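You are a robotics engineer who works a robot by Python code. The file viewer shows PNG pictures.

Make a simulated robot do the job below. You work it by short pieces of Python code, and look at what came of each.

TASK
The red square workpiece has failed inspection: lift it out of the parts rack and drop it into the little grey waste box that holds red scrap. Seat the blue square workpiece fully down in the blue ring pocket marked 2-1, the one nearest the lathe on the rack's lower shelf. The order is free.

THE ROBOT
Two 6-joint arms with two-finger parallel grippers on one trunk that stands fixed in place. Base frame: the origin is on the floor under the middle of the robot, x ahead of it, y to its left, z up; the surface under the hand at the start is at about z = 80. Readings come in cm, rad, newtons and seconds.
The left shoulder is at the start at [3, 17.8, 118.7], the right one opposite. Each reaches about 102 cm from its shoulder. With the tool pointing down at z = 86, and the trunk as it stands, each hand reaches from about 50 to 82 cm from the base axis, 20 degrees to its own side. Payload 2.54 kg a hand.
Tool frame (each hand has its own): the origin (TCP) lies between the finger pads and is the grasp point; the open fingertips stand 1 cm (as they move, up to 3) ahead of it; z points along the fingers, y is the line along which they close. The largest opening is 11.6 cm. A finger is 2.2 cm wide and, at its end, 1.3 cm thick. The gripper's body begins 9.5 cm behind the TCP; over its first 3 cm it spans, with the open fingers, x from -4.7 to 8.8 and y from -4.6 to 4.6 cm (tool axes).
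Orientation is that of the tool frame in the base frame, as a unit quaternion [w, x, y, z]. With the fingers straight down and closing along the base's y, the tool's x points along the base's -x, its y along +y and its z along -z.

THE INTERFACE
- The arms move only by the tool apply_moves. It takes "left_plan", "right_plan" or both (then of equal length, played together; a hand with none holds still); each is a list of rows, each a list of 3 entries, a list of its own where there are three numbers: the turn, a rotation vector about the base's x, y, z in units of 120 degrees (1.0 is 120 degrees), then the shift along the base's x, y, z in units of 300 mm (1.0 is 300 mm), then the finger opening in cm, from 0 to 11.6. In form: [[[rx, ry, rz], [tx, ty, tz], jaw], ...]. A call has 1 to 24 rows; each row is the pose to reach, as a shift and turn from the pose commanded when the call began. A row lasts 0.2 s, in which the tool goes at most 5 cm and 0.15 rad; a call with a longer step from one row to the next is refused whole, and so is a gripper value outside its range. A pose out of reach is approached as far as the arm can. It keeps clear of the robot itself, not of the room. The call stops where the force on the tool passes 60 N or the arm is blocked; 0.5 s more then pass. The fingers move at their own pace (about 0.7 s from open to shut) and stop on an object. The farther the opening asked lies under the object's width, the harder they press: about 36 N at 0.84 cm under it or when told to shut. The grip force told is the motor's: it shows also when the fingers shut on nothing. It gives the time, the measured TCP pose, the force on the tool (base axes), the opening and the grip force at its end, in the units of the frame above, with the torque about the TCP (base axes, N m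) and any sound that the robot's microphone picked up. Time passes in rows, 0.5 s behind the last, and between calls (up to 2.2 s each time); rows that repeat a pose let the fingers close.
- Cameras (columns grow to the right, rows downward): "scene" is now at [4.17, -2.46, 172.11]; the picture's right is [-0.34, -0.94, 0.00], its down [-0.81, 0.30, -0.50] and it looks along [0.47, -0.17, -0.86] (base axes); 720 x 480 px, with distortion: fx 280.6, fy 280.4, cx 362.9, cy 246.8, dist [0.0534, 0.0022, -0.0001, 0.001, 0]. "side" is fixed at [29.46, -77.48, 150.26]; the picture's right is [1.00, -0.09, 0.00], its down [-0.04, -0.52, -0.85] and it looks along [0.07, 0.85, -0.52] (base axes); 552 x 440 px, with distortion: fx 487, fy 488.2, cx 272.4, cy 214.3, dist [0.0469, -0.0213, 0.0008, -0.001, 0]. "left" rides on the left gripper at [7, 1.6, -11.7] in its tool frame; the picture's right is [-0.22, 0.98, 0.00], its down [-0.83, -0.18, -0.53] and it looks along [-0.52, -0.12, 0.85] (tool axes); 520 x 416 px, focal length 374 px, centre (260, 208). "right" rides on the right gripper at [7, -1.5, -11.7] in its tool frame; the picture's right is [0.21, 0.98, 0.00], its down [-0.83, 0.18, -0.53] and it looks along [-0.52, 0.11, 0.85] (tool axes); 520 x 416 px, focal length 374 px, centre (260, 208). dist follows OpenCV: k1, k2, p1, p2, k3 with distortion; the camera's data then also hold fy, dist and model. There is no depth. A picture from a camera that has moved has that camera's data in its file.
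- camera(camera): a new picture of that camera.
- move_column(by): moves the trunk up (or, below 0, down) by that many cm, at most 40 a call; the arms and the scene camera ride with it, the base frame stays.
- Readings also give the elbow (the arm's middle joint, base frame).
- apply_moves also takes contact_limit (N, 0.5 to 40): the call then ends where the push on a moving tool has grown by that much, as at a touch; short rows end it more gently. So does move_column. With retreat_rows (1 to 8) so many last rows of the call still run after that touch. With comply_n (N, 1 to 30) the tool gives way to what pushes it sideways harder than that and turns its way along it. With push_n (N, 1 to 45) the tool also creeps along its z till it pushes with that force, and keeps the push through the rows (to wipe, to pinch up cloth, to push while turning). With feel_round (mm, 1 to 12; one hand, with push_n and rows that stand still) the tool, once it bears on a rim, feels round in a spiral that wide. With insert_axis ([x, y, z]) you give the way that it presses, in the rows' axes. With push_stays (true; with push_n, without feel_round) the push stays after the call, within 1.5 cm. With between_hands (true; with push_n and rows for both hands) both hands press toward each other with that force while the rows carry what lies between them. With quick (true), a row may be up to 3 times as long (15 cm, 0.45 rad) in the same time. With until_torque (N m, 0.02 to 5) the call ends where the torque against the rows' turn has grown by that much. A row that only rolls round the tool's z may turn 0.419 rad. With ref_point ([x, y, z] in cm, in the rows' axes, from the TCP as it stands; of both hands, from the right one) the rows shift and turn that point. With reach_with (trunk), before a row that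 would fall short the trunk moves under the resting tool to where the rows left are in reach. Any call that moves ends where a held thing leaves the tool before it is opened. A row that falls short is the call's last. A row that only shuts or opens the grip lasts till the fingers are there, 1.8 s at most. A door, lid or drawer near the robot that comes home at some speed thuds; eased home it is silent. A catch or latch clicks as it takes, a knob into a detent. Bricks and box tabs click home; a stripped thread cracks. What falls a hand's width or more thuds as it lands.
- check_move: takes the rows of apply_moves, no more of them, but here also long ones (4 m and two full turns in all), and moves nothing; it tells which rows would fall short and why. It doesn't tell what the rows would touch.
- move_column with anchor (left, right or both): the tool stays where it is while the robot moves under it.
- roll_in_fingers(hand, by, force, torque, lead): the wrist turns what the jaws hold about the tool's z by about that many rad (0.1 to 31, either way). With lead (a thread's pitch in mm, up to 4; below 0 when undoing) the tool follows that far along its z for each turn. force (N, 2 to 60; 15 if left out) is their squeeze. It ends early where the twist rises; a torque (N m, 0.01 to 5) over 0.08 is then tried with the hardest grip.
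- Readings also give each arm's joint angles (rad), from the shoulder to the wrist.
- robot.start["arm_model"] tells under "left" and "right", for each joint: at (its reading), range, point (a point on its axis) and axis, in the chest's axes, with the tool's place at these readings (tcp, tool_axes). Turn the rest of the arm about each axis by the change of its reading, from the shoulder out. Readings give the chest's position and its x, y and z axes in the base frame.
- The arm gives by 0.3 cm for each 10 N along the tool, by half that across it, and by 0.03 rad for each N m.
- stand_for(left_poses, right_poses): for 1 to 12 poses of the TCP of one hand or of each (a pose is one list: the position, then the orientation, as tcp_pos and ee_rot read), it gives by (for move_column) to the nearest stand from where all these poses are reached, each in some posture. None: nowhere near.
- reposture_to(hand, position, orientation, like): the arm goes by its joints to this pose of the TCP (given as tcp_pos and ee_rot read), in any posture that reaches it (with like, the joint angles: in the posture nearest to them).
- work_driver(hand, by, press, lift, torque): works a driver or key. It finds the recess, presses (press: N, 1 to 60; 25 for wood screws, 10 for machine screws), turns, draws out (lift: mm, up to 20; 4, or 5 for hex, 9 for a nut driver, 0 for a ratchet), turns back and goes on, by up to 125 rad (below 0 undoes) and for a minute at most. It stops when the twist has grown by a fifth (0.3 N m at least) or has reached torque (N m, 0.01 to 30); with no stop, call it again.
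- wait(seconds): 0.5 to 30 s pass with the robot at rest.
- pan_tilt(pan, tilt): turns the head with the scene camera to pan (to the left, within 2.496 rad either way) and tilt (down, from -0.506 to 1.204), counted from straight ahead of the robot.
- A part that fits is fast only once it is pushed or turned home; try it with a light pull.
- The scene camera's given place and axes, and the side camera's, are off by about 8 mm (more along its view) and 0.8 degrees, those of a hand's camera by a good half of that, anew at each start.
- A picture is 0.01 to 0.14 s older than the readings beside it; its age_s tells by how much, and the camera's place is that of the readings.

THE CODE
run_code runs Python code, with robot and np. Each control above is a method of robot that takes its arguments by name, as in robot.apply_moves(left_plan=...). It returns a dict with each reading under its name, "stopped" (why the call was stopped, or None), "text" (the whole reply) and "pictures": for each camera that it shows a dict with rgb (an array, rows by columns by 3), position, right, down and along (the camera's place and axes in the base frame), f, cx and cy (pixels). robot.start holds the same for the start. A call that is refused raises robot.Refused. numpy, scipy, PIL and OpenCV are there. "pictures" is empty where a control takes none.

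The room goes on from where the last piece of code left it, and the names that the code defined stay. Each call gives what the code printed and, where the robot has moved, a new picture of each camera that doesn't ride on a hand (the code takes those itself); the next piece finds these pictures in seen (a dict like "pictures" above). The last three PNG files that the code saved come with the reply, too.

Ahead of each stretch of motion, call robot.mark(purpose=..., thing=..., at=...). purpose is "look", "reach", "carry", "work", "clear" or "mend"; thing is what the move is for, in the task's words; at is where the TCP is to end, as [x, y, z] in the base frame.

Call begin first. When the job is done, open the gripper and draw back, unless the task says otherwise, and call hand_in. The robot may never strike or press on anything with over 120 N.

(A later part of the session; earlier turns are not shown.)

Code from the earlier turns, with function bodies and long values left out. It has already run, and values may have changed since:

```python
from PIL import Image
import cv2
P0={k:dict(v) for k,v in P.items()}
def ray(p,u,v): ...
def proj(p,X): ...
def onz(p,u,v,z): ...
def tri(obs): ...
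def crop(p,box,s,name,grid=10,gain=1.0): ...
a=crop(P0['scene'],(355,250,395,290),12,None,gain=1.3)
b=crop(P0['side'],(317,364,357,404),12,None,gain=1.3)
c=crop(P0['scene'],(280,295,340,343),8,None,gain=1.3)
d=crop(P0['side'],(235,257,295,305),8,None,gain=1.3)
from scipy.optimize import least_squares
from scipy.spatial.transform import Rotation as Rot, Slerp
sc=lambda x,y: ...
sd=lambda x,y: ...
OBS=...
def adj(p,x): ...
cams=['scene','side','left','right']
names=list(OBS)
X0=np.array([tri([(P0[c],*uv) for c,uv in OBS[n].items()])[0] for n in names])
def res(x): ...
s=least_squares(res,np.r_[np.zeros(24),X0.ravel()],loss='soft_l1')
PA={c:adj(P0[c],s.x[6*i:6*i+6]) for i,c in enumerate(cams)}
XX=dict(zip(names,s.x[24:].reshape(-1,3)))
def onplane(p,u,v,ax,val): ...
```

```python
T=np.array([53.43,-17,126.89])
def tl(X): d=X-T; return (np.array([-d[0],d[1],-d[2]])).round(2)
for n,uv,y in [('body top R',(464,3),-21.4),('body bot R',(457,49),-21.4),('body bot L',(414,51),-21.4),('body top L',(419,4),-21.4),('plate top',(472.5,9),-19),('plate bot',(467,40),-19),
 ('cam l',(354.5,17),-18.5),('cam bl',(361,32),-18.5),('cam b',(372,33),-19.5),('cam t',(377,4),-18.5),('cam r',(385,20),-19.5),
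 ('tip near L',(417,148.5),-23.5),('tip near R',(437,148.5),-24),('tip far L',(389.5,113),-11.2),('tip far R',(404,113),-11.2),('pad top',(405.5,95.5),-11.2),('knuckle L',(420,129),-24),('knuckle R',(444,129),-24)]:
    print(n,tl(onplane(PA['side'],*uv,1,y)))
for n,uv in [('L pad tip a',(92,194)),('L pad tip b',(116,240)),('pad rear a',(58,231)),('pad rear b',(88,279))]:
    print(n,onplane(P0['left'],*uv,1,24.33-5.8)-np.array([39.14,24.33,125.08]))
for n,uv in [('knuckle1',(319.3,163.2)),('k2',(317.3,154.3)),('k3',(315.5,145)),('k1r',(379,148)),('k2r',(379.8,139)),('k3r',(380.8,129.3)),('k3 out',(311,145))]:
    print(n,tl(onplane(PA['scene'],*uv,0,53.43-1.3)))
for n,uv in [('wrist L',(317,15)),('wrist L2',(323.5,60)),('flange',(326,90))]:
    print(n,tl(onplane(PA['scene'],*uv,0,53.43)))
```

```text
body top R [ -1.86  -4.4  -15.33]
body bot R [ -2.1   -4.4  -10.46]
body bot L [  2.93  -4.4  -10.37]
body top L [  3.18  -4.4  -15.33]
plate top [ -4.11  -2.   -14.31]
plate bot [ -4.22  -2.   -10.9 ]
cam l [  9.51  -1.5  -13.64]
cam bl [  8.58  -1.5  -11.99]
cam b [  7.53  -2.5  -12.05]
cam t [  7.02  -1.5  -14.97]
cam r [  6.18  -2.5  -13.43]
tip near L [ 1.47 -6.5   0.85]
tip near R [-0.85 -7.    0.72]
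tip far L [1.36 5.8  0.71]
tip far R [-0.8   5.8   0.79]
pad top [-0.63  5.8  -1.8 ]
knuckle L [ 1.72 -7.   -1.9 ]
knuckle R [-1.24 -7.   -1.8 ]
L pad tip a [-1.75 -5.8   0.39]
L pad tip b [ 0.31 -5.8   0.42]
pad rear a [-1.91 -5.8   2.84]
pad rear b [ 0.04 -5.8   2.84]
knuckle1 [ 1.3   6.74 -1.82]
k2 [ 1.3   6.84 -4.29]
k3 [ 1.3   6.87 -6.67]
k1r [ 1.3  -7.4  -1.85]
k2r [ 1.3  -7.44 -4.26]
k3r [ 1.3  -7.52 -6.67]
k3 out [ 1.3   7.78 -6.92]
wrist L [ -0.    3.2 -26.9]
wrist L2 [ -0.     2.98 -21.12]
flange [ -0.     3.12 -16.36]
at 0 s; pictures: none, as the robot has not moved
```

```python
def ori(phi,psi,roll=0):
    f=np.radians(phi)
    M=np.array([[-np.sin(f),0,-np.cos(f)],[0,1,0],[np.cos(f),0,-np.sin(f)]]).T
    return Rot.from_euler('z',psi,degrees=True)*Rot.from_matrix(M)*Rot.from_euler('z',roll,degrees=True)
def q2R(q): return Rot.from_quat([q[1],q[2],q[3],q[0]])
def R2q(R): q=R.as_quat();return [q[3],q[0],q[1],q[2]]
cmd=dict(p=np.array(robot.start['left_tcp_pos'],float),R=q2R(robot.start['left_ee_rot']),j=11.6)
def ik(p,R,sz=118.7):
    M=R.as_matrix();W=np.array(p)-24.5*M[:,2]-np.array([3,17.95,sz])
    h=np.hypot(W[0],W[1]);d=np.hypot(h,W[2]);j1=np.arctan2(W[1],W[0]);e=np.arctan2(W[2],h)
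    a,b=35.36,42.6
    j2=np.pi/2-e-np.arccos((a*a+d*d-b*b)/(2*a*d));fp=np.arccos((b*b+d*d-a*a)/(2*b*d))-e
    F=(Rot.from_euler('z',j1)*Rot.from_euler('y',fp)).inv().apply(M[:,2])
    Fh=Rot.from_euler('z',j1).inv().apply(M[:,2])
    return np.round([j1,j2,fp+np.pi/2,np.arctan2(Fh[1],-Fh[2]),np.arccos(Fh[0])],2)
from scipy.interpolate import CubicSpline, PchipInterpolator
def path(wps,vmax=3.5,wmax=0.11,nmin=3):
    """wps: list of (pos,R,jaw); smooth path from the commanded pose"""
    ps=[cmd['p']]+[np.array(w[0],float) for w in wps];Rs=[cmd['R']]+[w[1] for w in wps];js=[cmd['j']]+[w[2] for w in wps]
    t=[0]
    for i in range(len(wps)): t.append(t[-1]+max(np.linalg.norm(ps[i+1]-ps[i])/vmax,(Rs[i+1]*Rs[i].inv()).magnitude()/wmax,1e-3))
    fp=PchipInterpolator(t,np.array(ps));fr=PchipInterpolator(t,np.array([(R*Rs[0].inv()).as_rotvec() for R in Rs]))
    n=max(nmin,int(np.ceil(t[-1]+2)))
    while True:
        w=np.minimum(1,np.minimum(np.arange(n)+.6,n-np.arange(n)-.4)/2.5);s=np.cumsum(w)/w.sum()*t[-1];s[-1]=t[-1]
        out=[(fp(x),Rot.from_rotvec(fr(x))*Rs[0],float(np.interp(x,t,js))) for x in s]
        al=[(ps[0],Rs[0],0)]+out
        if all(np.linalg.norm(b[0]-a[0])<4.8 and (b[1]*a[1].inv()).magnitude()<.145 for a,b in zip(al,al[1:])): return out
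        n+=1
def rows(out): return [[((R*cmd['R'].inv()).as_rotvec()/np.radians(120)).tolist(),((p-cmd['p'])/30).tolist(),j] for p,R,j in out]
def show(r):
    M=q2R(r['left_ee_rot']).as_matrix()
    print('stop',r['stopped'],'| tcp',r['left_tcp_pos'],'phi %.2f psi %.2f ytilt %.2f'%(np.degrees(-np.arcsin(M[2,2])),np.degrees(np.arctan2(-M[0,1],M[1,1])),np.degrees(np.arcsin(M[2,1]))),'F',r['left_wrist_force'],'M',r['left_moment'],'open',r['left_opening'],'grip',r['left_grasp_force'],'J',r['left_joint angles'],'chest',r['chest position'])
    for l in r['text'].splitlines():
        if 'sound' in l.lower() or 'heard' in l.lower(): print(l)
def run(out,**kw):
    global last
    r=robot.apply_moves(left_plan=rows(out),**kw);last=r
    if r['stopped']: cmd.update(p=np.array(r['left_tcp_pos'],float),R=q2R(r['left_ee_rot']),j=out[-1][2])
    else: cmd.update(p=np.array(out[-1][0]),R=out[-1][1],j=out[-1][2])
    show(r);return r
o1=path([([56,20.25,110],ori(35,0),4.8)])
print(len(o1));print(ik(cmd['p'],cmd['R']))
for p,R,j in o1: print(p.round(1),ik(p,R))
test=o1+[(np.array([67.3,20.25,106.2]),ori(35,0),4.8),(np.array([56,20.25,108]),ori(35,0),4.8),(np.array([33,5,90]),ori(60,-20),4.8),(np.array([38,-17.5,89]),ori(35,-34),4.8),(np.array([44,-21.5,84]),ori(35,-34),4.8),(np.array([56,20.25,108]),ori(35,0),4.8)]
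print(robot.check_move(left_plan=rows(test))['text'])
for p,R,j in test[-6:]: print(p.round(1),ik(p,R))
```

```text
11
[ 0.17 -0.16  1.67  0.    1.57]
[ 39.6  24.2 124.7] [ 0.17 -0.17  1.67 -0.    1.55]
[ 40.8  23.9 123.6] [ 0.17 -0.18  1.7  -0.02  1.48]
[ 42.8  23.5 121.8] [ 0.16 -0.19  1.75 -0.03  1.37]
[ 44.7  23.  120.1] [ 0.15 -0.2   1.81 -0.05  1.26]
[ 46.6  22.5 118.4] [ 0.14 -0.19  1.87 -0.06  1.15]
[ 48.5  22.1 116.7] [ 0.12 -0.18  1.95 -0.07  1.04]
[ 50.5  21.6 115. ] [ 0.11 -0.14  2.04 -0.08  0.93]
[ 52.4  21.1 113.2] [ 0.1  -0.09  2.14 -0.09  0.82]
[ 54.3  20.7 111.5] [ 0.08 -0.01  2.25 -0.1   0.71]
[ 55.5  20.4 110.4] [ 0.07  0.05  2.32 -0.1   0.64]
[ 56.   20.2 110. ] [ 0.07  0.08  2.35 -0.1   0.61]
left hand would fall short: row 14, 15, 16, 17 (row 14: joint 3 at its end (1 is at the shoulder); short by 25.9 cm and 0.436 rad; another posture of the arm reaches the last pose; with reach_with the robot looks for a place from which the rows are in reach)
[ 67.3  20.2 106.2] [ 0.05  0.43  2.37 -0.07  0.61]
[ 56.   20.2 108. ] [ 0.07  0.13  2.41 -0.1   0.61]
[33  5 90] [-0.44  0.29  2.9   0.05  1.05]
[ 38.  -17.5  89. ] [-0.92  0.73  2.98  0.43  0.68]
[ 44.  -21.5  84. ] [-0.86  0.93  2.93  0.36  0.66]
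[ 56.   20.2 108. ] [ 0.07  0.13  2.41 -0.1   0.61]
at 0 s; pictures: scene, side
```

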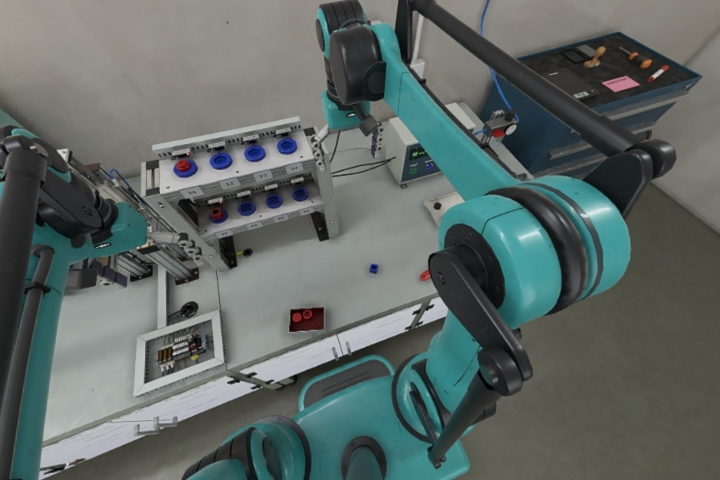

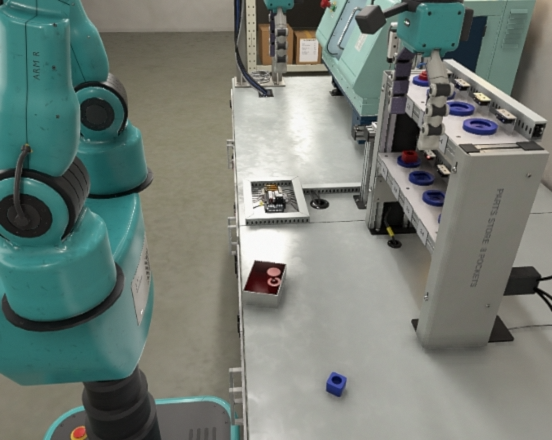

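```python
def ik(p,R,sz=118.7,sy=17.95):
    M=R.as_matrix();W=np.array(p)-24.5*M[:,2]-np.array([3,sy,sz])
    h=np.hypot(W[0],W[1])-10;d=np.hypot(h,W[2]);j1=np.arctan2(W[1],W[0]);e=np.arctan2(W[2],h)
    a,b=35.36,32.65
    j2=np.pi/2-e-np.arccos((a*a+d*d-b*b)/(2*a*d));fp=np.arccos((b*b+d*d-a*a)/(2*b*d))-e
    Fh=Rot.from_euler('z',j1).inv().apply(M[:,2])
    return np.round([j1,j2,fp+np.pi/2,np.arctan2(Fh[1],-Fh[2]),np.arccos(Fh[0])],2)
print(ik(cmd['p'],cmd['R']))
poses=[([67.3,20.25,106.2],ori(35,0)),([56,20.25,108],ori(35,0)),([33.5,4,90],ori(85,-20)),([42.5,-20.5,90],ori(35,-34)),([44,-21.5,84],ori(35,-34))]
for dz in (0,-10,-15,-20,-23):
    print(dz)
    for p,R in poses: print('  ',p,ik(p,R,118.7+dz))
for p,R in poses: print(p,robot.stand_for(left_poses=[list(p)+R2q(R)])['text'])
print(robot.stand_for(left_poses=[list(p)+R2q(R) for p,R in poses])['text'])
for psi in (56,-34):
    R=ori(35,psi);p=np.array([45.08,-22.14,84])-1.3*np.array([np.cos(np.radians(psi)),np.sin(np.radians(psi)),0])
    print('right',psi,ik(p,R,118.7,-17.7),robot.stand_for(right_poses=[list(p)+R2q(R)])['text'])
```

```text
[ 0.17 -0.16  1.69  0.    1.57]
0
   [67.3, 20.25, 106.2] [ 0.05  0.55  2.64 -0.07  0.61]
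   [56, 20.25, 108] [ 0.07  0.31  2.76 -0.1   0.61]
   [33.5, 4, 90] [-0.43  0.64  3.13  0.01  1.48]
   [42.5, -20.5, 90] [-0.87  1.05  3.3   0.37  0.66]
   [44, -21.5, 84] [-0.86  1.24  3.33  0.36  0.66]
-10
   [67.3, 20.25, 106.2] [ 0.05  0.3   2.32 -0.07  0.61]
   [56, 20.25, 108] [ 0.07 -0.03  2.31 -0.1   0.61]
   [33.5, 4, 90] [-0.43  0.19  2.67  0.01  1.48]
   [42.5, -20.5, 90] [-0.87  0.67  3.03  0.37  0.66]
   [44, -21.5, 84] [-0.86  0.9   3.15  0.36  0.66]
-15
   [67.3, 20.25, 106.2] [ 0.05  0.2   2.16 -0.07  0.61]
   [56, 20.25, 108] [ 0.07 -0.14  2.11 -0.1   0.61]
   [33.5, 4, 90] [-0.43  0.    2.43  0.01  1.48]
   [42.5, -20.5, 90] [-0.87  0.47  2.84  0.37  0.66]
   [44, -21.5, 84] [-0.86  0.71  3.01  0.36  0.66]
-20
   [67.3, 20.25, 106.2] [ 0.05  0.13  2.   -0.07  0.61]
   [56, 20.25, 108] [ 0.07 -0.22  1.92 -0.1   0.61]
   [33.5, 4, 90] [-0.43 -0.14  2.2   0.01  1.48]
   [42.5, -20.5, 90] [-0.87  0.28  2.64  0.37  0.66]
   [44, -21.5, 84] [-0.86  0.53  2.85  0.36  0.66]
-23
   [67.3, 20.25, 106.2] [ 0.05  0.1   1.9  -0.07  0.61]
   [56, 20.25, 108] [ 0.07 -0.25  1.82 -0.1   0.61]
   [33.5, 4, 90] [-0.43 -0.2   2.08  0.01  1.48]
   [42.5, -20.5, 90] [-0.87  0.18  2.51  0.37  0.66]
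   [44, -21.5, 84] [-0.86  0.42  2.73  0.36  0.66]
[67.3, 20.25, 106.2] by: 0.0
[56, 20.25, 108] by: 0.0
[33.5, 4, 90] by: -10.0
[42.5, -20.5, 90] by: -20.0
[44, -21.5, 84] by: -20.0
by: -20.0
right 56 [-0.63  1.24  3.33  0.96  1.6 ] by: -20.0
right -34 [ 0.3   1.41  3.78 -0.84  1.03] by: None
at 0 s; pictures: scene, side
```

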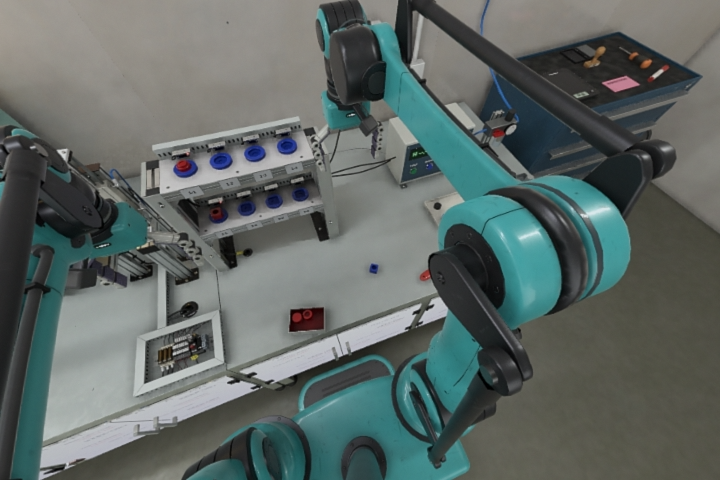

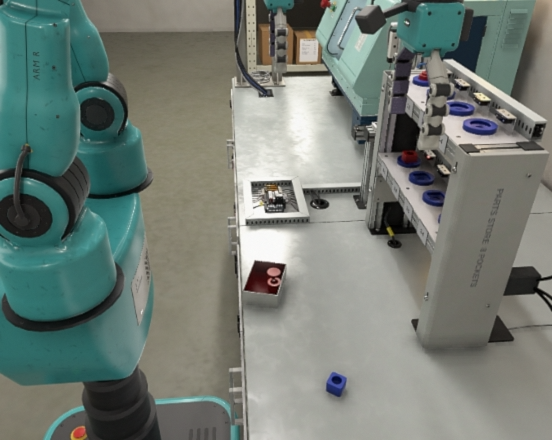

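```python
robot.mark(purpose='reach',thing='red square workpiece',at=[57,20.25,110])
r=robot.move_column(by=-21);show(r);print(r['right_tcp_pos'],r['trunk travel left (down, up)'])
cmd.update(p=np.array(r['left_tcp_pos'],float),R=q2R(r['left_ee_rot']))
o1=path([([57,20.25,110],ori(35,0),4.8)])
d=np.array([38,-31,110])-np.array(r['right_tcp_pos'])
fr=[np.linalg.norm(p-cmd['p'])/np.linalg.norm(o1[-1][0]-cmd['p']) for p,_,_ in o1]
rp=[[[0,0,0],(d*f/30).tolist(),11.6] for f in fr]
c=robot.check_move(left_plan=rows(o1),right_plan=rp)['text'];print(c)
if 'would fall short' not in c and not r['stopped']:
    r=run(o1,right_plan=rp);print(r['text'])
    H1=robot.camera(camera='left')['pictures']['left'];R1=r
    crop(H1,(0,0,520,416),2,'a.png',grid=20,gain=1.2)
```

```text
stop None | tcp [39.19, 24.2, 104.31] phi 89.89 psi -0.00 ytilt 0.00 F [-0.4, 0.3, -0.7] M [-0.03, 0.02, 0.0] open 11.6 grip 0.0 J [0.176, -0.169, 0.0, 1.679, 0.0, 1.569, -0.178] chest [0.1, -0.0, 97.6]
[53.41, -17.12, 105.98] [-2.4, 51.6]
every row is in reach
stop None | tcp [56.84, 20.15, 109.97] phi 34.72 psi 0.10 ytilt -0.05 F [1.0, 0.5, -0.5] M [0.0, 0.04, -0.01] open 4.66 grip 0.0 J [0.07, -0.23, 0.0, 1.82, 0.099, 0.609, -0.12] chest [0.05, -0.03, 97.6]
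time_s: 6.7
left_tcp_pos: [56.84, 20.15, 109.97]
left_ee_rot: [0.464, -0.001, 0.886, 0.0]
left_wrist_force: [1.0, 0.5, -0.5]
left_moment: [0.0, 0.04, -0.01]
left_opening: 4.66
left_grasp_force: 0.0
left_joint angles: [0.07, -0.23, 0.0, 1.82, 0.099, 0.609, -0.12]
left_elbow: [-5.18, 16.92, 132.27]
right_tcp_pos: [37.91, -30.71, 109.99]
right_ee_rot: [-0.001, 0.0, 1.0, 0.0]
right_wrist_force: [0.1, 0.0, 0.0]
right_moment: [0.01, -0.02, 0.02]
right_opening: 11.59
right_grasp_force: 0.1
right_joint angles: [0.358, -0.155, 0.0, 1.508, 0.0, 1.571, -0.358]
right_elbow: [-1.85, -15.67, 132.55]
left joints allow a turn about the tool's z of: [2.793, -3.142]
right joints allow a turn about the tool's z of: [3.316, -2.618]
trunk travel left (down, up): [-2.4, 51.6]
chest position: [0.05, -0.03, 97.6]
chest axes: [[1.0, 0.0, -0.0016], [0.0, 1.0, 0.0002], [0.0016, -0.0002, 1.0]]
head pan, tilt: [-0.349, 1.04]
at 7 s; pictures: scene, side, a.png
```

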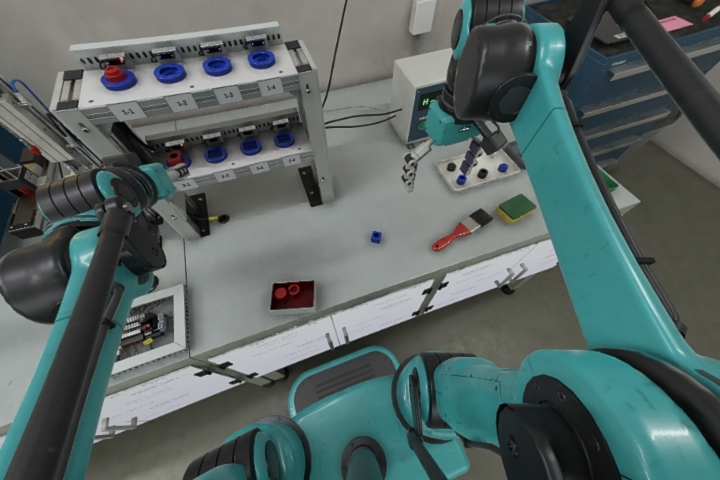

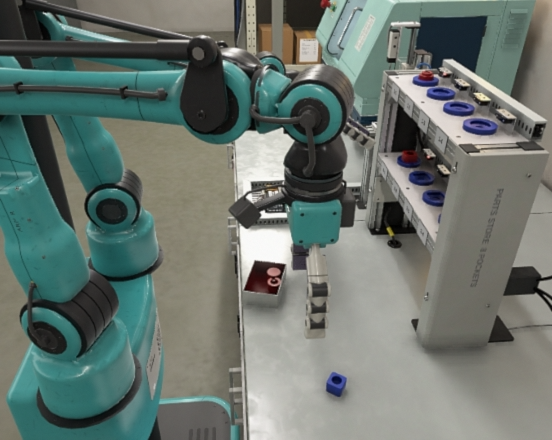

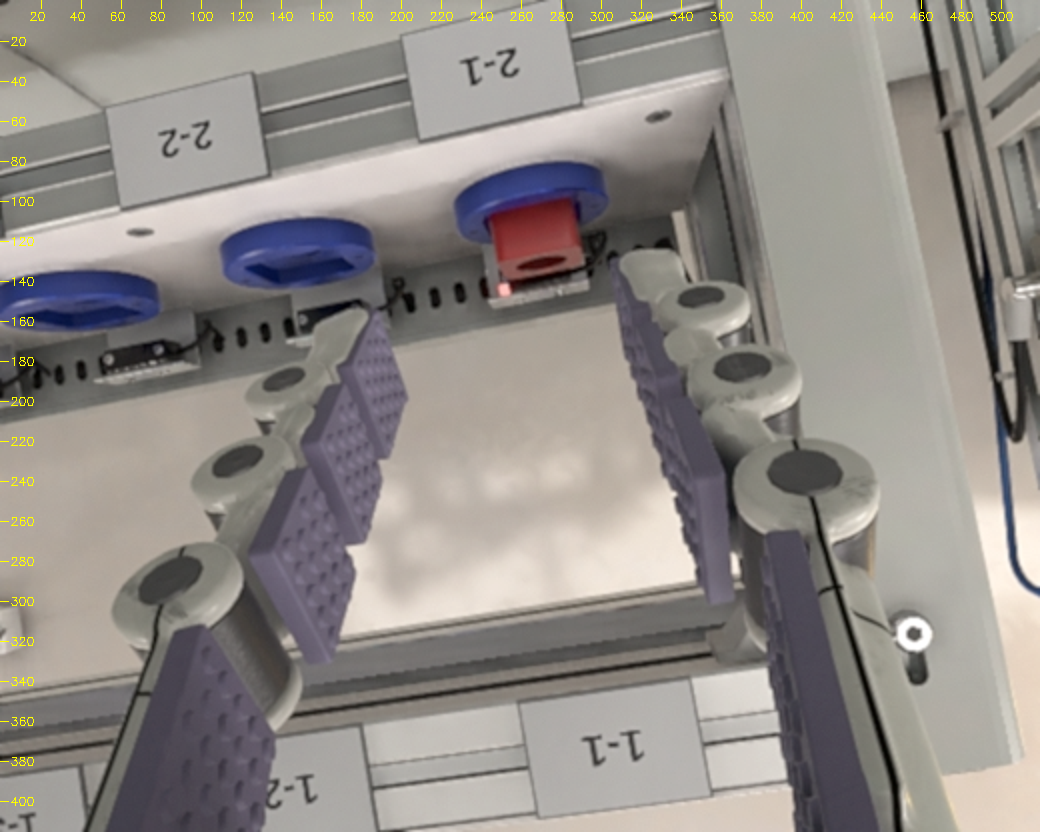

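```python
S1=dict(seen)
HR1=robot.camera(camera='right')['pictures']['right']
a=crop(S1['scene'],(430,135,534,200),10,None,gain=1.2)
b=crop(HR1,(0,0,520,416),2,None,grid=20,gain=1.2)
Image.fromarray(np.vstack([a,b])).save('a.png')
crop(H1,(195,35,375,175),7,'b.png',gain=1.2)
crop(H1,(50,75,230,245),6,'c.png',gain=1.2)
```

```text
at 7 s; pictures: a.png, b.png, c.png
```

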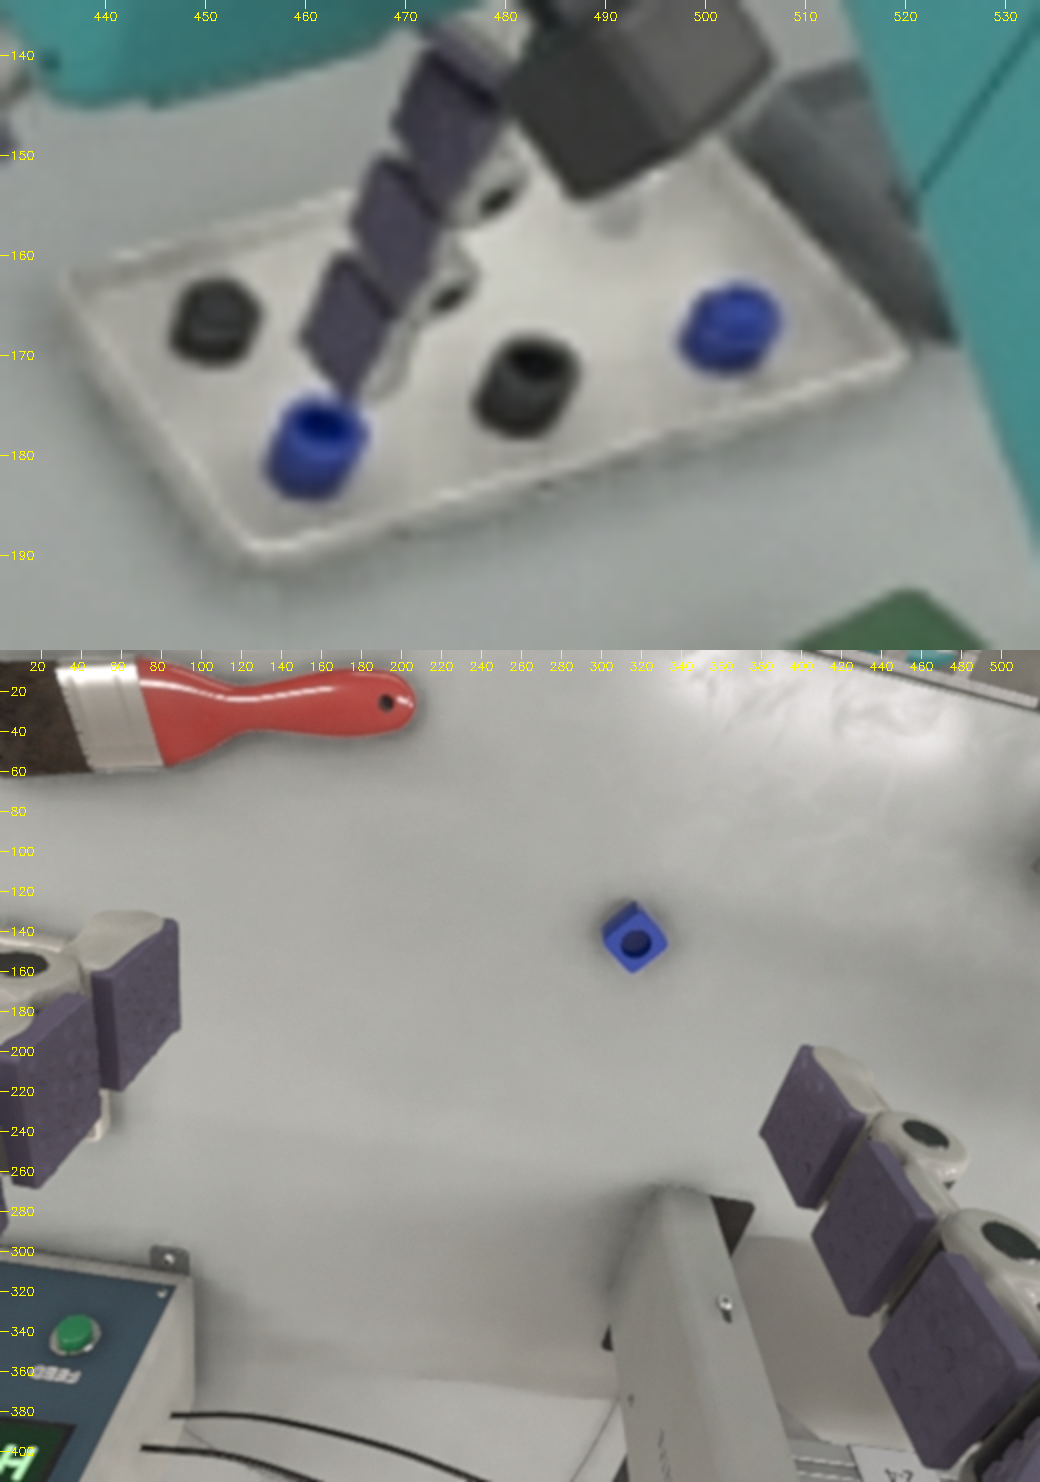

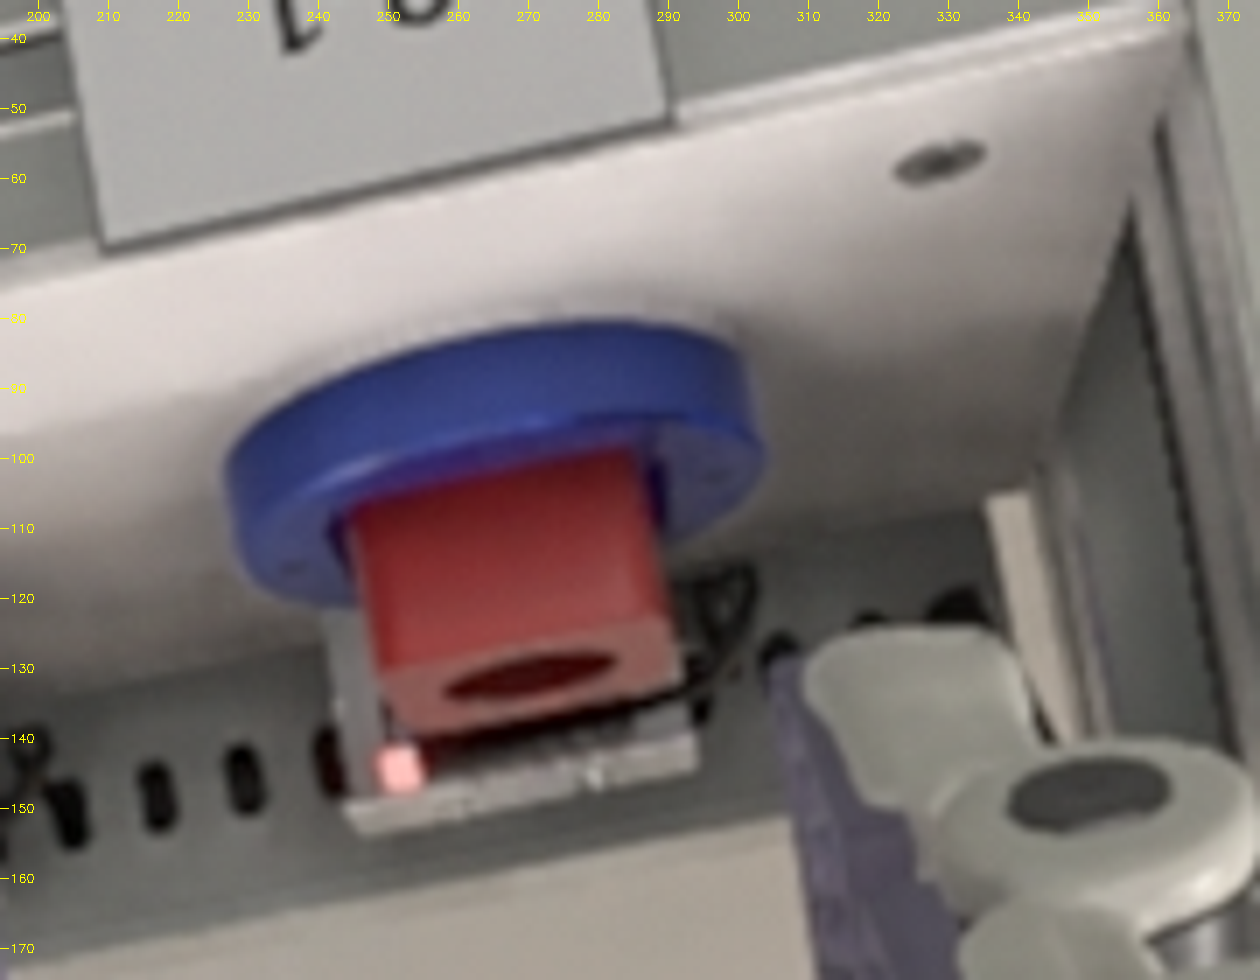

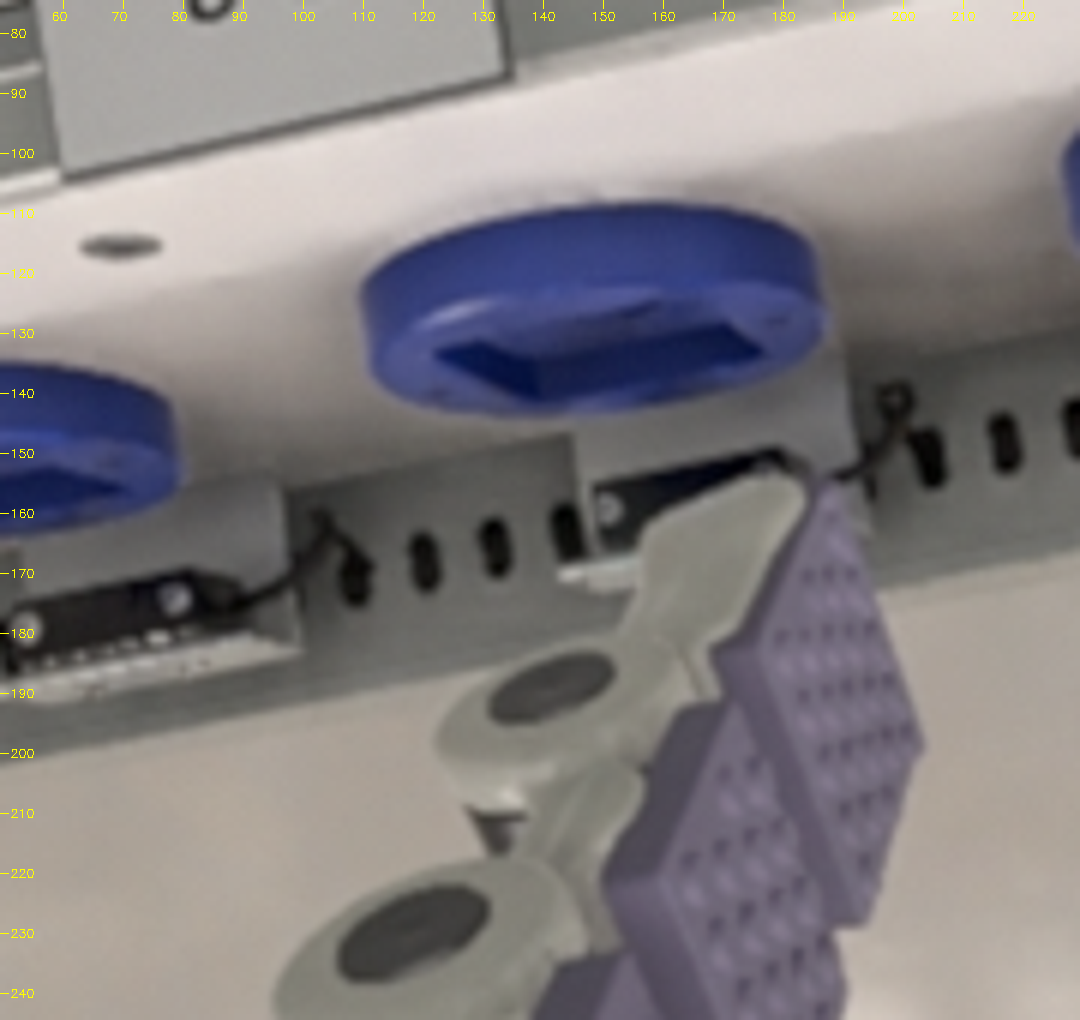

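```python
a=crop(P0['left'],(0,180,130,300),5,None,gain=1.2);b=crop(P0['left'],(390,110,520,230),5,None,gain=1.2)
Image.fromarray(np.hstack([a,b])).save('a.png')
a=crop(HR1,(292,118,342,168),12,None,gain=1.3);b=crop(S1['side'],(335,110,385,160),12,None,gain=1.3)
c=crop(S1['scene'],(352,212,402,262),12,None,gain=1.3);d=crop(S1['scene'],(150,135,200,185),12,None,gain=1.3)
Image.fromarray(np.vstack([np.hstack([a,b]),np.hstack([c,d])])).save('b.png')
from scipy import ndimage as ni
def blob(p,u,v,rad,ch=None):
    g=np.asarray(p['rgb']).astype(float);g=g.mean(2) if ch is None else g[...,ch]
    u,v=int(round(u)),int(round(v));u0,v0=max(u-rad,0),max(v-rad,0)
    w=g[v0:v+rad+1,u0:u+rad+1];w=cv2.resize(w,None,fx=5,fy=5,interpolation=cv2.INTER_CUBIC)
    cu,cv_=(u-u0)*5+2,(v-v0)*5+2
    th=(w[cv_,cu]+np.percentile(w,70))/2
    l,n=ni.label(w<th);m=ni.binary_opening(ni.binary_fill_holes(l==l[cv_,cu]),iterations=max(1,rad//2));y,x=ni.center_of_mass(m)
    return (round(u0+(x-2)/5,2),round(v0+(y-2)/5,2)),m.sum()/25
for uv,rad in [((141.5,189),15),((118.5,230),18),((86,288),22),((350,148),16),((371,183),20),((402,236),25),((329,58),9),((69.5,115.5),9)]: print(blob(H1,*uv,rad))
for uv,rad in [((22,240),16),((492,152),20)]: print(blob(P0['left'],*uv,rad))
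print(blob(H1,270,131,14,0),blob(H1,456,316,6))
crop(S1['scene'],(50,20,350,250),4,'c.png',grid=20,gain=1.2)
```

```text
((np.float64(141.42), np.float64(189.25)), np.float64(170.84))
((np.float64(118.21), np.float64(230.0)), np.float64(287.84))
((np.float64(84.32), np.float64(290.33)), np.float64(596.24))
((np.float64(349.84), np.float64(147.99)), np.float64(196.84))
((np.float64(370.58), np.float64(183.02)), np.float64(344.4))
((np.float64(401.84), np.float64(235.77)), np.float64(689.6))
((np.float64(328.83), np.float64(57.9)), np.float64(47.88))
((np.float64(69.71), np.float64(115.79)), np.float64(36.96))
((np.float64(21.82), np.float64(239.98)), np.float64(230.36))
((np.float64(491.31), np.float64(151.35)), np.float64(347.92))
((np.float64(270.45), np.float64(131.14)), np.float64(108.32)) ((np.float64(456.57), np.float64(316.51)), np.float64(42.72))
at 7 s; pictures: a.png, b.png, c.png
```

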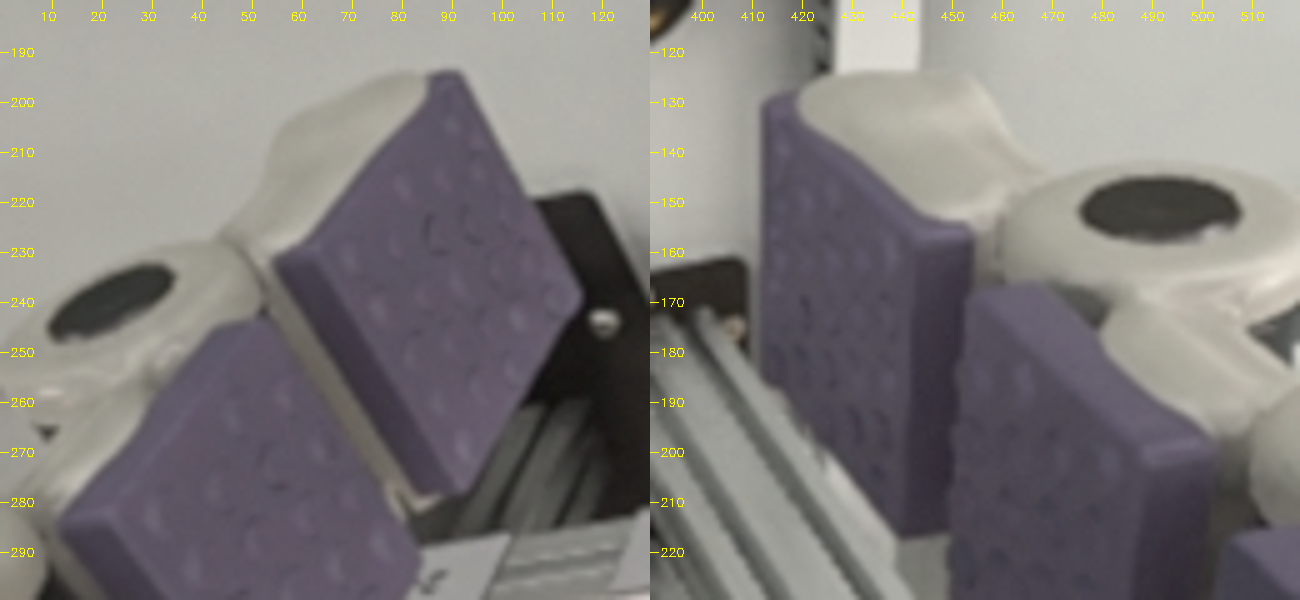

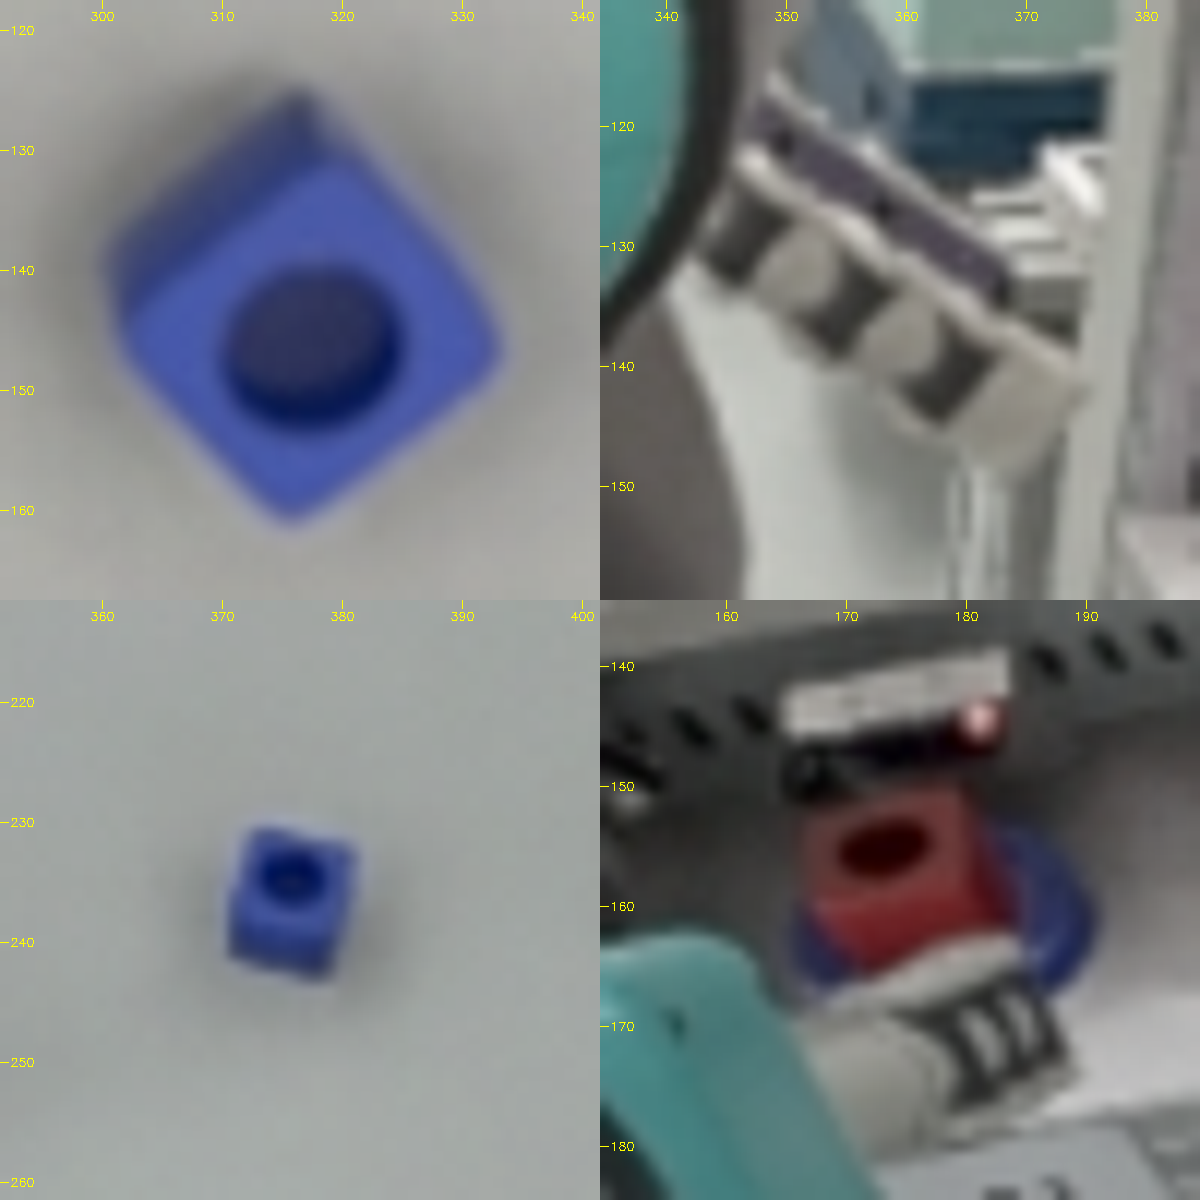

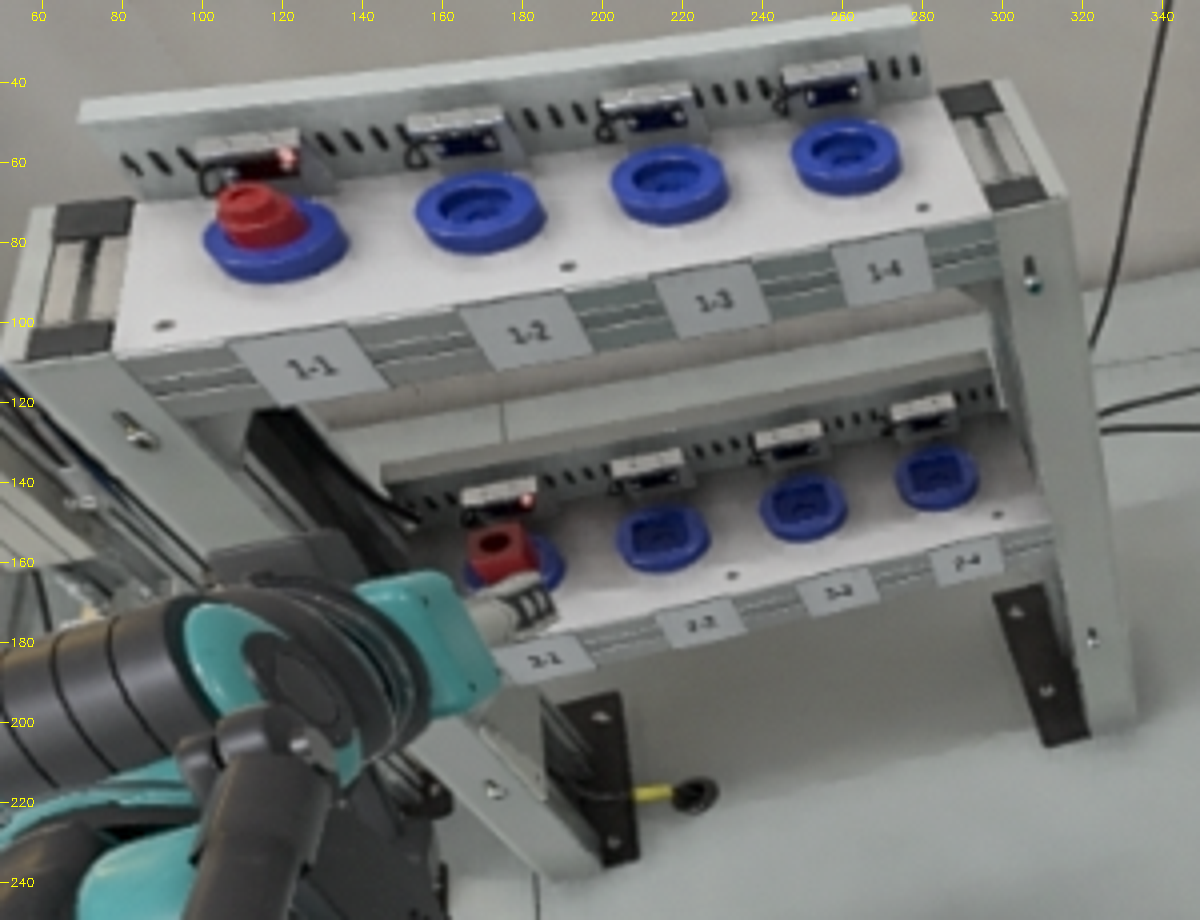

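```python
PIC=dict(P0);PIC.update(left1=H1,right1=HR1,scene1=S1['scene'])
s1c=lambda x,y:(50+x/4-.5,20+y/4-.5)
OBS['red'].update(left1=(270.4,131.1),scene1=(173.1,155.3))
OBS['s1'].update(left1=(328.8,57.9));OBS['s2'].update(left1=(69.7,115.8),scene1=s1c(732,575));OBS['s3'].update(scene1=s1c(997,514))
OBS['t3'].update(scene1=s1c(923,207));OBS['t2'].update(scene1=s1c(568,266));OBS['t1']=dict(scene=sc(152,349),scene1=s1c(164,325))
OBS['blue'].update(right1=(317.5,146.5),scene1=(375.9,234.7))
OBS['pul'].update(left1=(456,316.5),scene1=s1c(141,436));OBS['pur'].update(scene1=s1c(1033,281))
OBS['pll'].update(scene1=s1c(494,789));OBS['plr'].update(scene1=s1c(1093,639),right1=(362,326))
OBS['l21a']=dict(left=(286.7,271.3),left1=(290,51.5));OBS['l21b']=dict(left=(251,277.5),left1=(209,70),scene1=s1c(568,635))
OBS['l22a']=dict(left=(216.5,282.5),left1=(133.8,86.5),scene1=s1c(655,616))
OBS['l11a']=dict(left=(298.5,391),left1=(344.5,338),scene1=s1c(281,410));OBS['l11b']=dict(left=(248.5,399),left1=(258.5,351),scene1=s1c(388,389))
OBS['led']=dict(left=(271.3,339.8),left1=(251.7,144.2),scene=(220.2,201),scene1=(181.1,144.1),side=(428,156.5))
OBS.pop('p22');OBS.pop('grom')
def adjc(p,x):
    B=np.array([p['right'],p['down'],p['along']]).T
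    return adj(p,np.r_[B@x[:3],B@x[3:]])
def totool(p,r):
    Ri=q2R(r['left_ee_rot']).inv();q=dict(p);q['position']=Ri.apply(np.array(p['position'])-r['left_tcp_pos'])
    for k in('right','down','along'):q[k]=Ri.apply(np.array(p[k]))
    return q
CT=totool(H1,R1);print({k:v for k,v in CT.items() if k!='rgb'});print({k:v for k,v in totool(P0['left'],robot.start).items() if k!='rgb'})
def fing(g):
    zo,zc,dk,kx,ky,sp,hw,ho,hc=g
    return [((hw,-ho,zo),(91.5,193)),((-hw,-ho,zo),(117,239)),((hw,ho,zo),(411.5,128.5)),((-hw,ho,zo),(411.5,183)),
     ((hw,-hc,zc),(190,151)),((-hw,-hc,zc),(203.8,198.5)),((hw,hc,zc),(304.5,128.5)),
     ((kx,-ho-ky,zo-dk),(21.8,240.2)),((kx,ho+ky,zo-dk),(491.4,151.5)),
     ((kx,-hc-ky,zc-dk),(141.4,189.25)),((kx,-hc-ky,zc-dk-sp),(118.2,230)),((kx,-hc-ky,zc-dk-2*sp),(85.5,288.5)),
     ((kx,hc+ky,zc-dk),(349.9,148)),((kx,hc+ky,zc-dk-sp),(370.6,183)),((kx,hc+ky,zc-dk-2*sp),(401.8,235.7))]
g0=np.array([.9,2.6,2.6,1.4,1.3,2.4,1.1,5.8,2.33]);gs=np.array([.15,1,1,.3,.3,.05,.03,.05,.08])
def BA():
    global XX,MO,PA,G
    names=list(OBS);X0=np.array([tri([(PIC[c],*uv) for c,uv in OBS[n].items()])[0] for n in names])
    def res(x):
        C={c:adjc(PIC[c],x[6*cams.index(c.rstrip('0123456789')):][:6]) for c in PIC}
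        X=x[33:].reshape(-1,3);r=[]
        for n,Xi in zip(names,X):
            for c,uv in OBS[n].items(): r+=list((proj(C[c],Xi)[0]-uv)/0.6)
        ct=adjc(CT,x[12:18])
        for Xi,uv in fing(x[24:33]): r+=list((proj(ct,Xi)[0]-uv)/1.0)
        r+=list((x[24:33]-g0)/gs)
        for i,c in enumerate(cams):
            k=1 if i<2 else .55
            r+=list(x[6*i:6*i+3]/(.5*k))+list(x[6*i+3:6*i+6]/(.008*k))
        return np.array(r)
    s=least_squares(res,np.r_[np.zeros(24),g0,X0.ravel()],loss='soft_l1')
    MO=dict(zip(cams,s.x[:24].reshape(4,6)));G=s.x[24:33]
    print(s.cost,s.x[:24].reshape(4,6).round(3),G.round(2))
    PA={c:adjc(PIC[c],MO[c.rstrip('0123456789')]) for c in PIC};XX=dict(zip(names,s.x[33:].reshape(-1,3)))
    for n in names:print(n,XX[n].round(2),[round(float(np.linalg.norm(proj(PA[c],XX[n])[0]-uv)),1) for c,uv in OBS[n].items()])
    print([(proj(adjc(CT,MO['left']),Xi)[0]-uv).round(1).tolist() for Xi,uv in fing(G)])
BA()
```

```text
{'position': array([  7.22812549,   1.66367734, -11.71628694]), 'right': array([-2.16991570e-01,  9.76117955e-01, -4.31277336e-04]), 'down': array([-0.82667943, -0.18407153, -0.53170807]), 'along': array([-0.51915598, -0.11500559,  0.84689546]), 'f': 373.9, 'cx': 260.0, 'cy': 208.0, 'age_s': 0.031}
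{'position': array([  6.9635861 ,   1.43      , -11.78609641]), 'right': array([-0.21500277,  0.9766    ,  0.00117   ]), 'down': array([-0.82483035, -0.181     , -0.53565073]), 'along': array([-0.52298996, -0.116     ,  0.84445571]), 'f': 373.9, 'cx': 260.0, 'cy': 208.0, 'age_s': 0.029}
33.302098415142176 [[ 0.099 -0.641 -0.303  0.006  0.002  0.   ]
 [ 0.389 -0.303 -0.393 -0.005 -0.002 -0.001]
 [ 0.114  0.34   0.82   0.003  0.012 -0.003]
 [ 0.426 -0.184  0.061 -0.001  0.004  0.002]] [0.91 2.87 2.67 1.16 1.26 2.44 1.1  5.79 2.38]
red [ 69.18  20.8  104.52] [0.1, 0.0, 0.1, 0.0, 0.1]
s1 [ 65.22  24.97 102.08] [0.2, 0.2, 0.3, 0.0]
s2 [ 65.27   8.99 102.08] [0.3, 0.2, 0.1, 0.2, 0.1, 0.2]
s3 [ 65.28  -7.6  102.12] [0.1, 0.2, 0.2]
t3 [ 65.33  -7.58 120.44] [0.1, 0.2, 0.3, 0.2]
t2 [ 65.28   8.91 120.46] [0.2, 0.1, 0.2]
blue [ 45.55 -21.92  82.35] [0.1, 0.1, 0.2, 0.2]
b1 [40.14  9.24 83.8 ] [0.3, 0.3, 0.3]
b2 [37.17 -1.04 83.77] [0.6, 0.3, 0.4]
b3 [30.24  0.85 83.92] [0.2, 0.2]
b4 [33.07 11.3  83.77] [0.1, 0.4, 0.2]
pul [ 63.57  28.37 116.95] [1.6, 0.7, 0.6, 0.4, 0.6]
pur [ 63.52 -12.13 117.02] [0.1, 0.2, 0.2]
pll [63.37 28.34 91.21] [0.7, 0.6, 0.1, 0.6]
plr [ 63.46 -12.03  91.14] [0.5, 0.5, 0.2, 0.3, 0.5]
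l21a [ 63.71  22.8  101.91] [0.2, 0.1]
l21b [ 63.65  18.32 101.95] [0.6, 0.2, 1.1]
t1 [ 65.35  24.96 120.42] [0.0, 0.0]
l22a [ 63.74  13.91 101.87] [0.1, 0.2, 1.2]
l11a [ 63.76  22.82 117.26] [0.8, 0.4, 0.9]
l11b [ 63.9   18.29 117.33] [0.4, 0.1, 1.0]
led [ 72.88  19.02 104.29] [0.5, 0.2, 0.2, 0.3, 0.2]
[[0.3, -0.9], [-0.9, -0.2], [-0.7, -0.1], [-0.7, 1.4], [-1.8, 1.6], [-0.1, -0.2], [0.2, 0.1], [-0.4, -0.0], [0.8, -0.5], [-0.4, -0.1], [1.0, -0.2], [1.6, 1.0], [1.7, -0.5], [0.4, -0.3], [-1.4, 0.2]]
at 7 s; pictures: none, as the robot has not moved
```

```python
robot.mark(purpose='reach',thing='red square workpiece',at=[63.3,20.7,107])
R2=run(path([([63.3,20.7,107],ori(35,0),4.8)],vmax=2.2))
H2=robot.camera(camera='left')['pictures']['left']
print(H2['position'],totool(H2,R2)['position'])
crop(H2,(0,0,520,416),2,'a.png',grid=20,gain=1.2)
crop(H2,(180,60,380,200),6,'b.png',gain=1.2)
h=adjc(H2,MO['left'])
for n in('red','s1','led','l21a','l21b','l22a'):print(n,proj(h,XX[n]).round(1))
```

```text
stop None | tcp [63.13, 20.76, 106.93] phi 34.72 psi 0.10 ytilt -0.05 F [-1.1, -0.1, 0.3] M [0.0, -0.02, -0.04] open 4.66 grip 0.0 J [0.073, -0.016, 0.0, 1.943, 0.105, 0.609, -0.127] chest [0.08, -0.03, 97.6]
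[ 49.52  22.39 107.84] [  7.00045462   1.65326236 -11.70373696]
red [[257.5 157.6]]
s1 [[338.   60.2]]
led [[235.2 169.8]]
l21a [[281.6  50.8]]
l21b [[163.5  77.6]]
l22a [[ 55.6 100.5]]
at 8 s; pictures: scene, side, a.png, b.png
```

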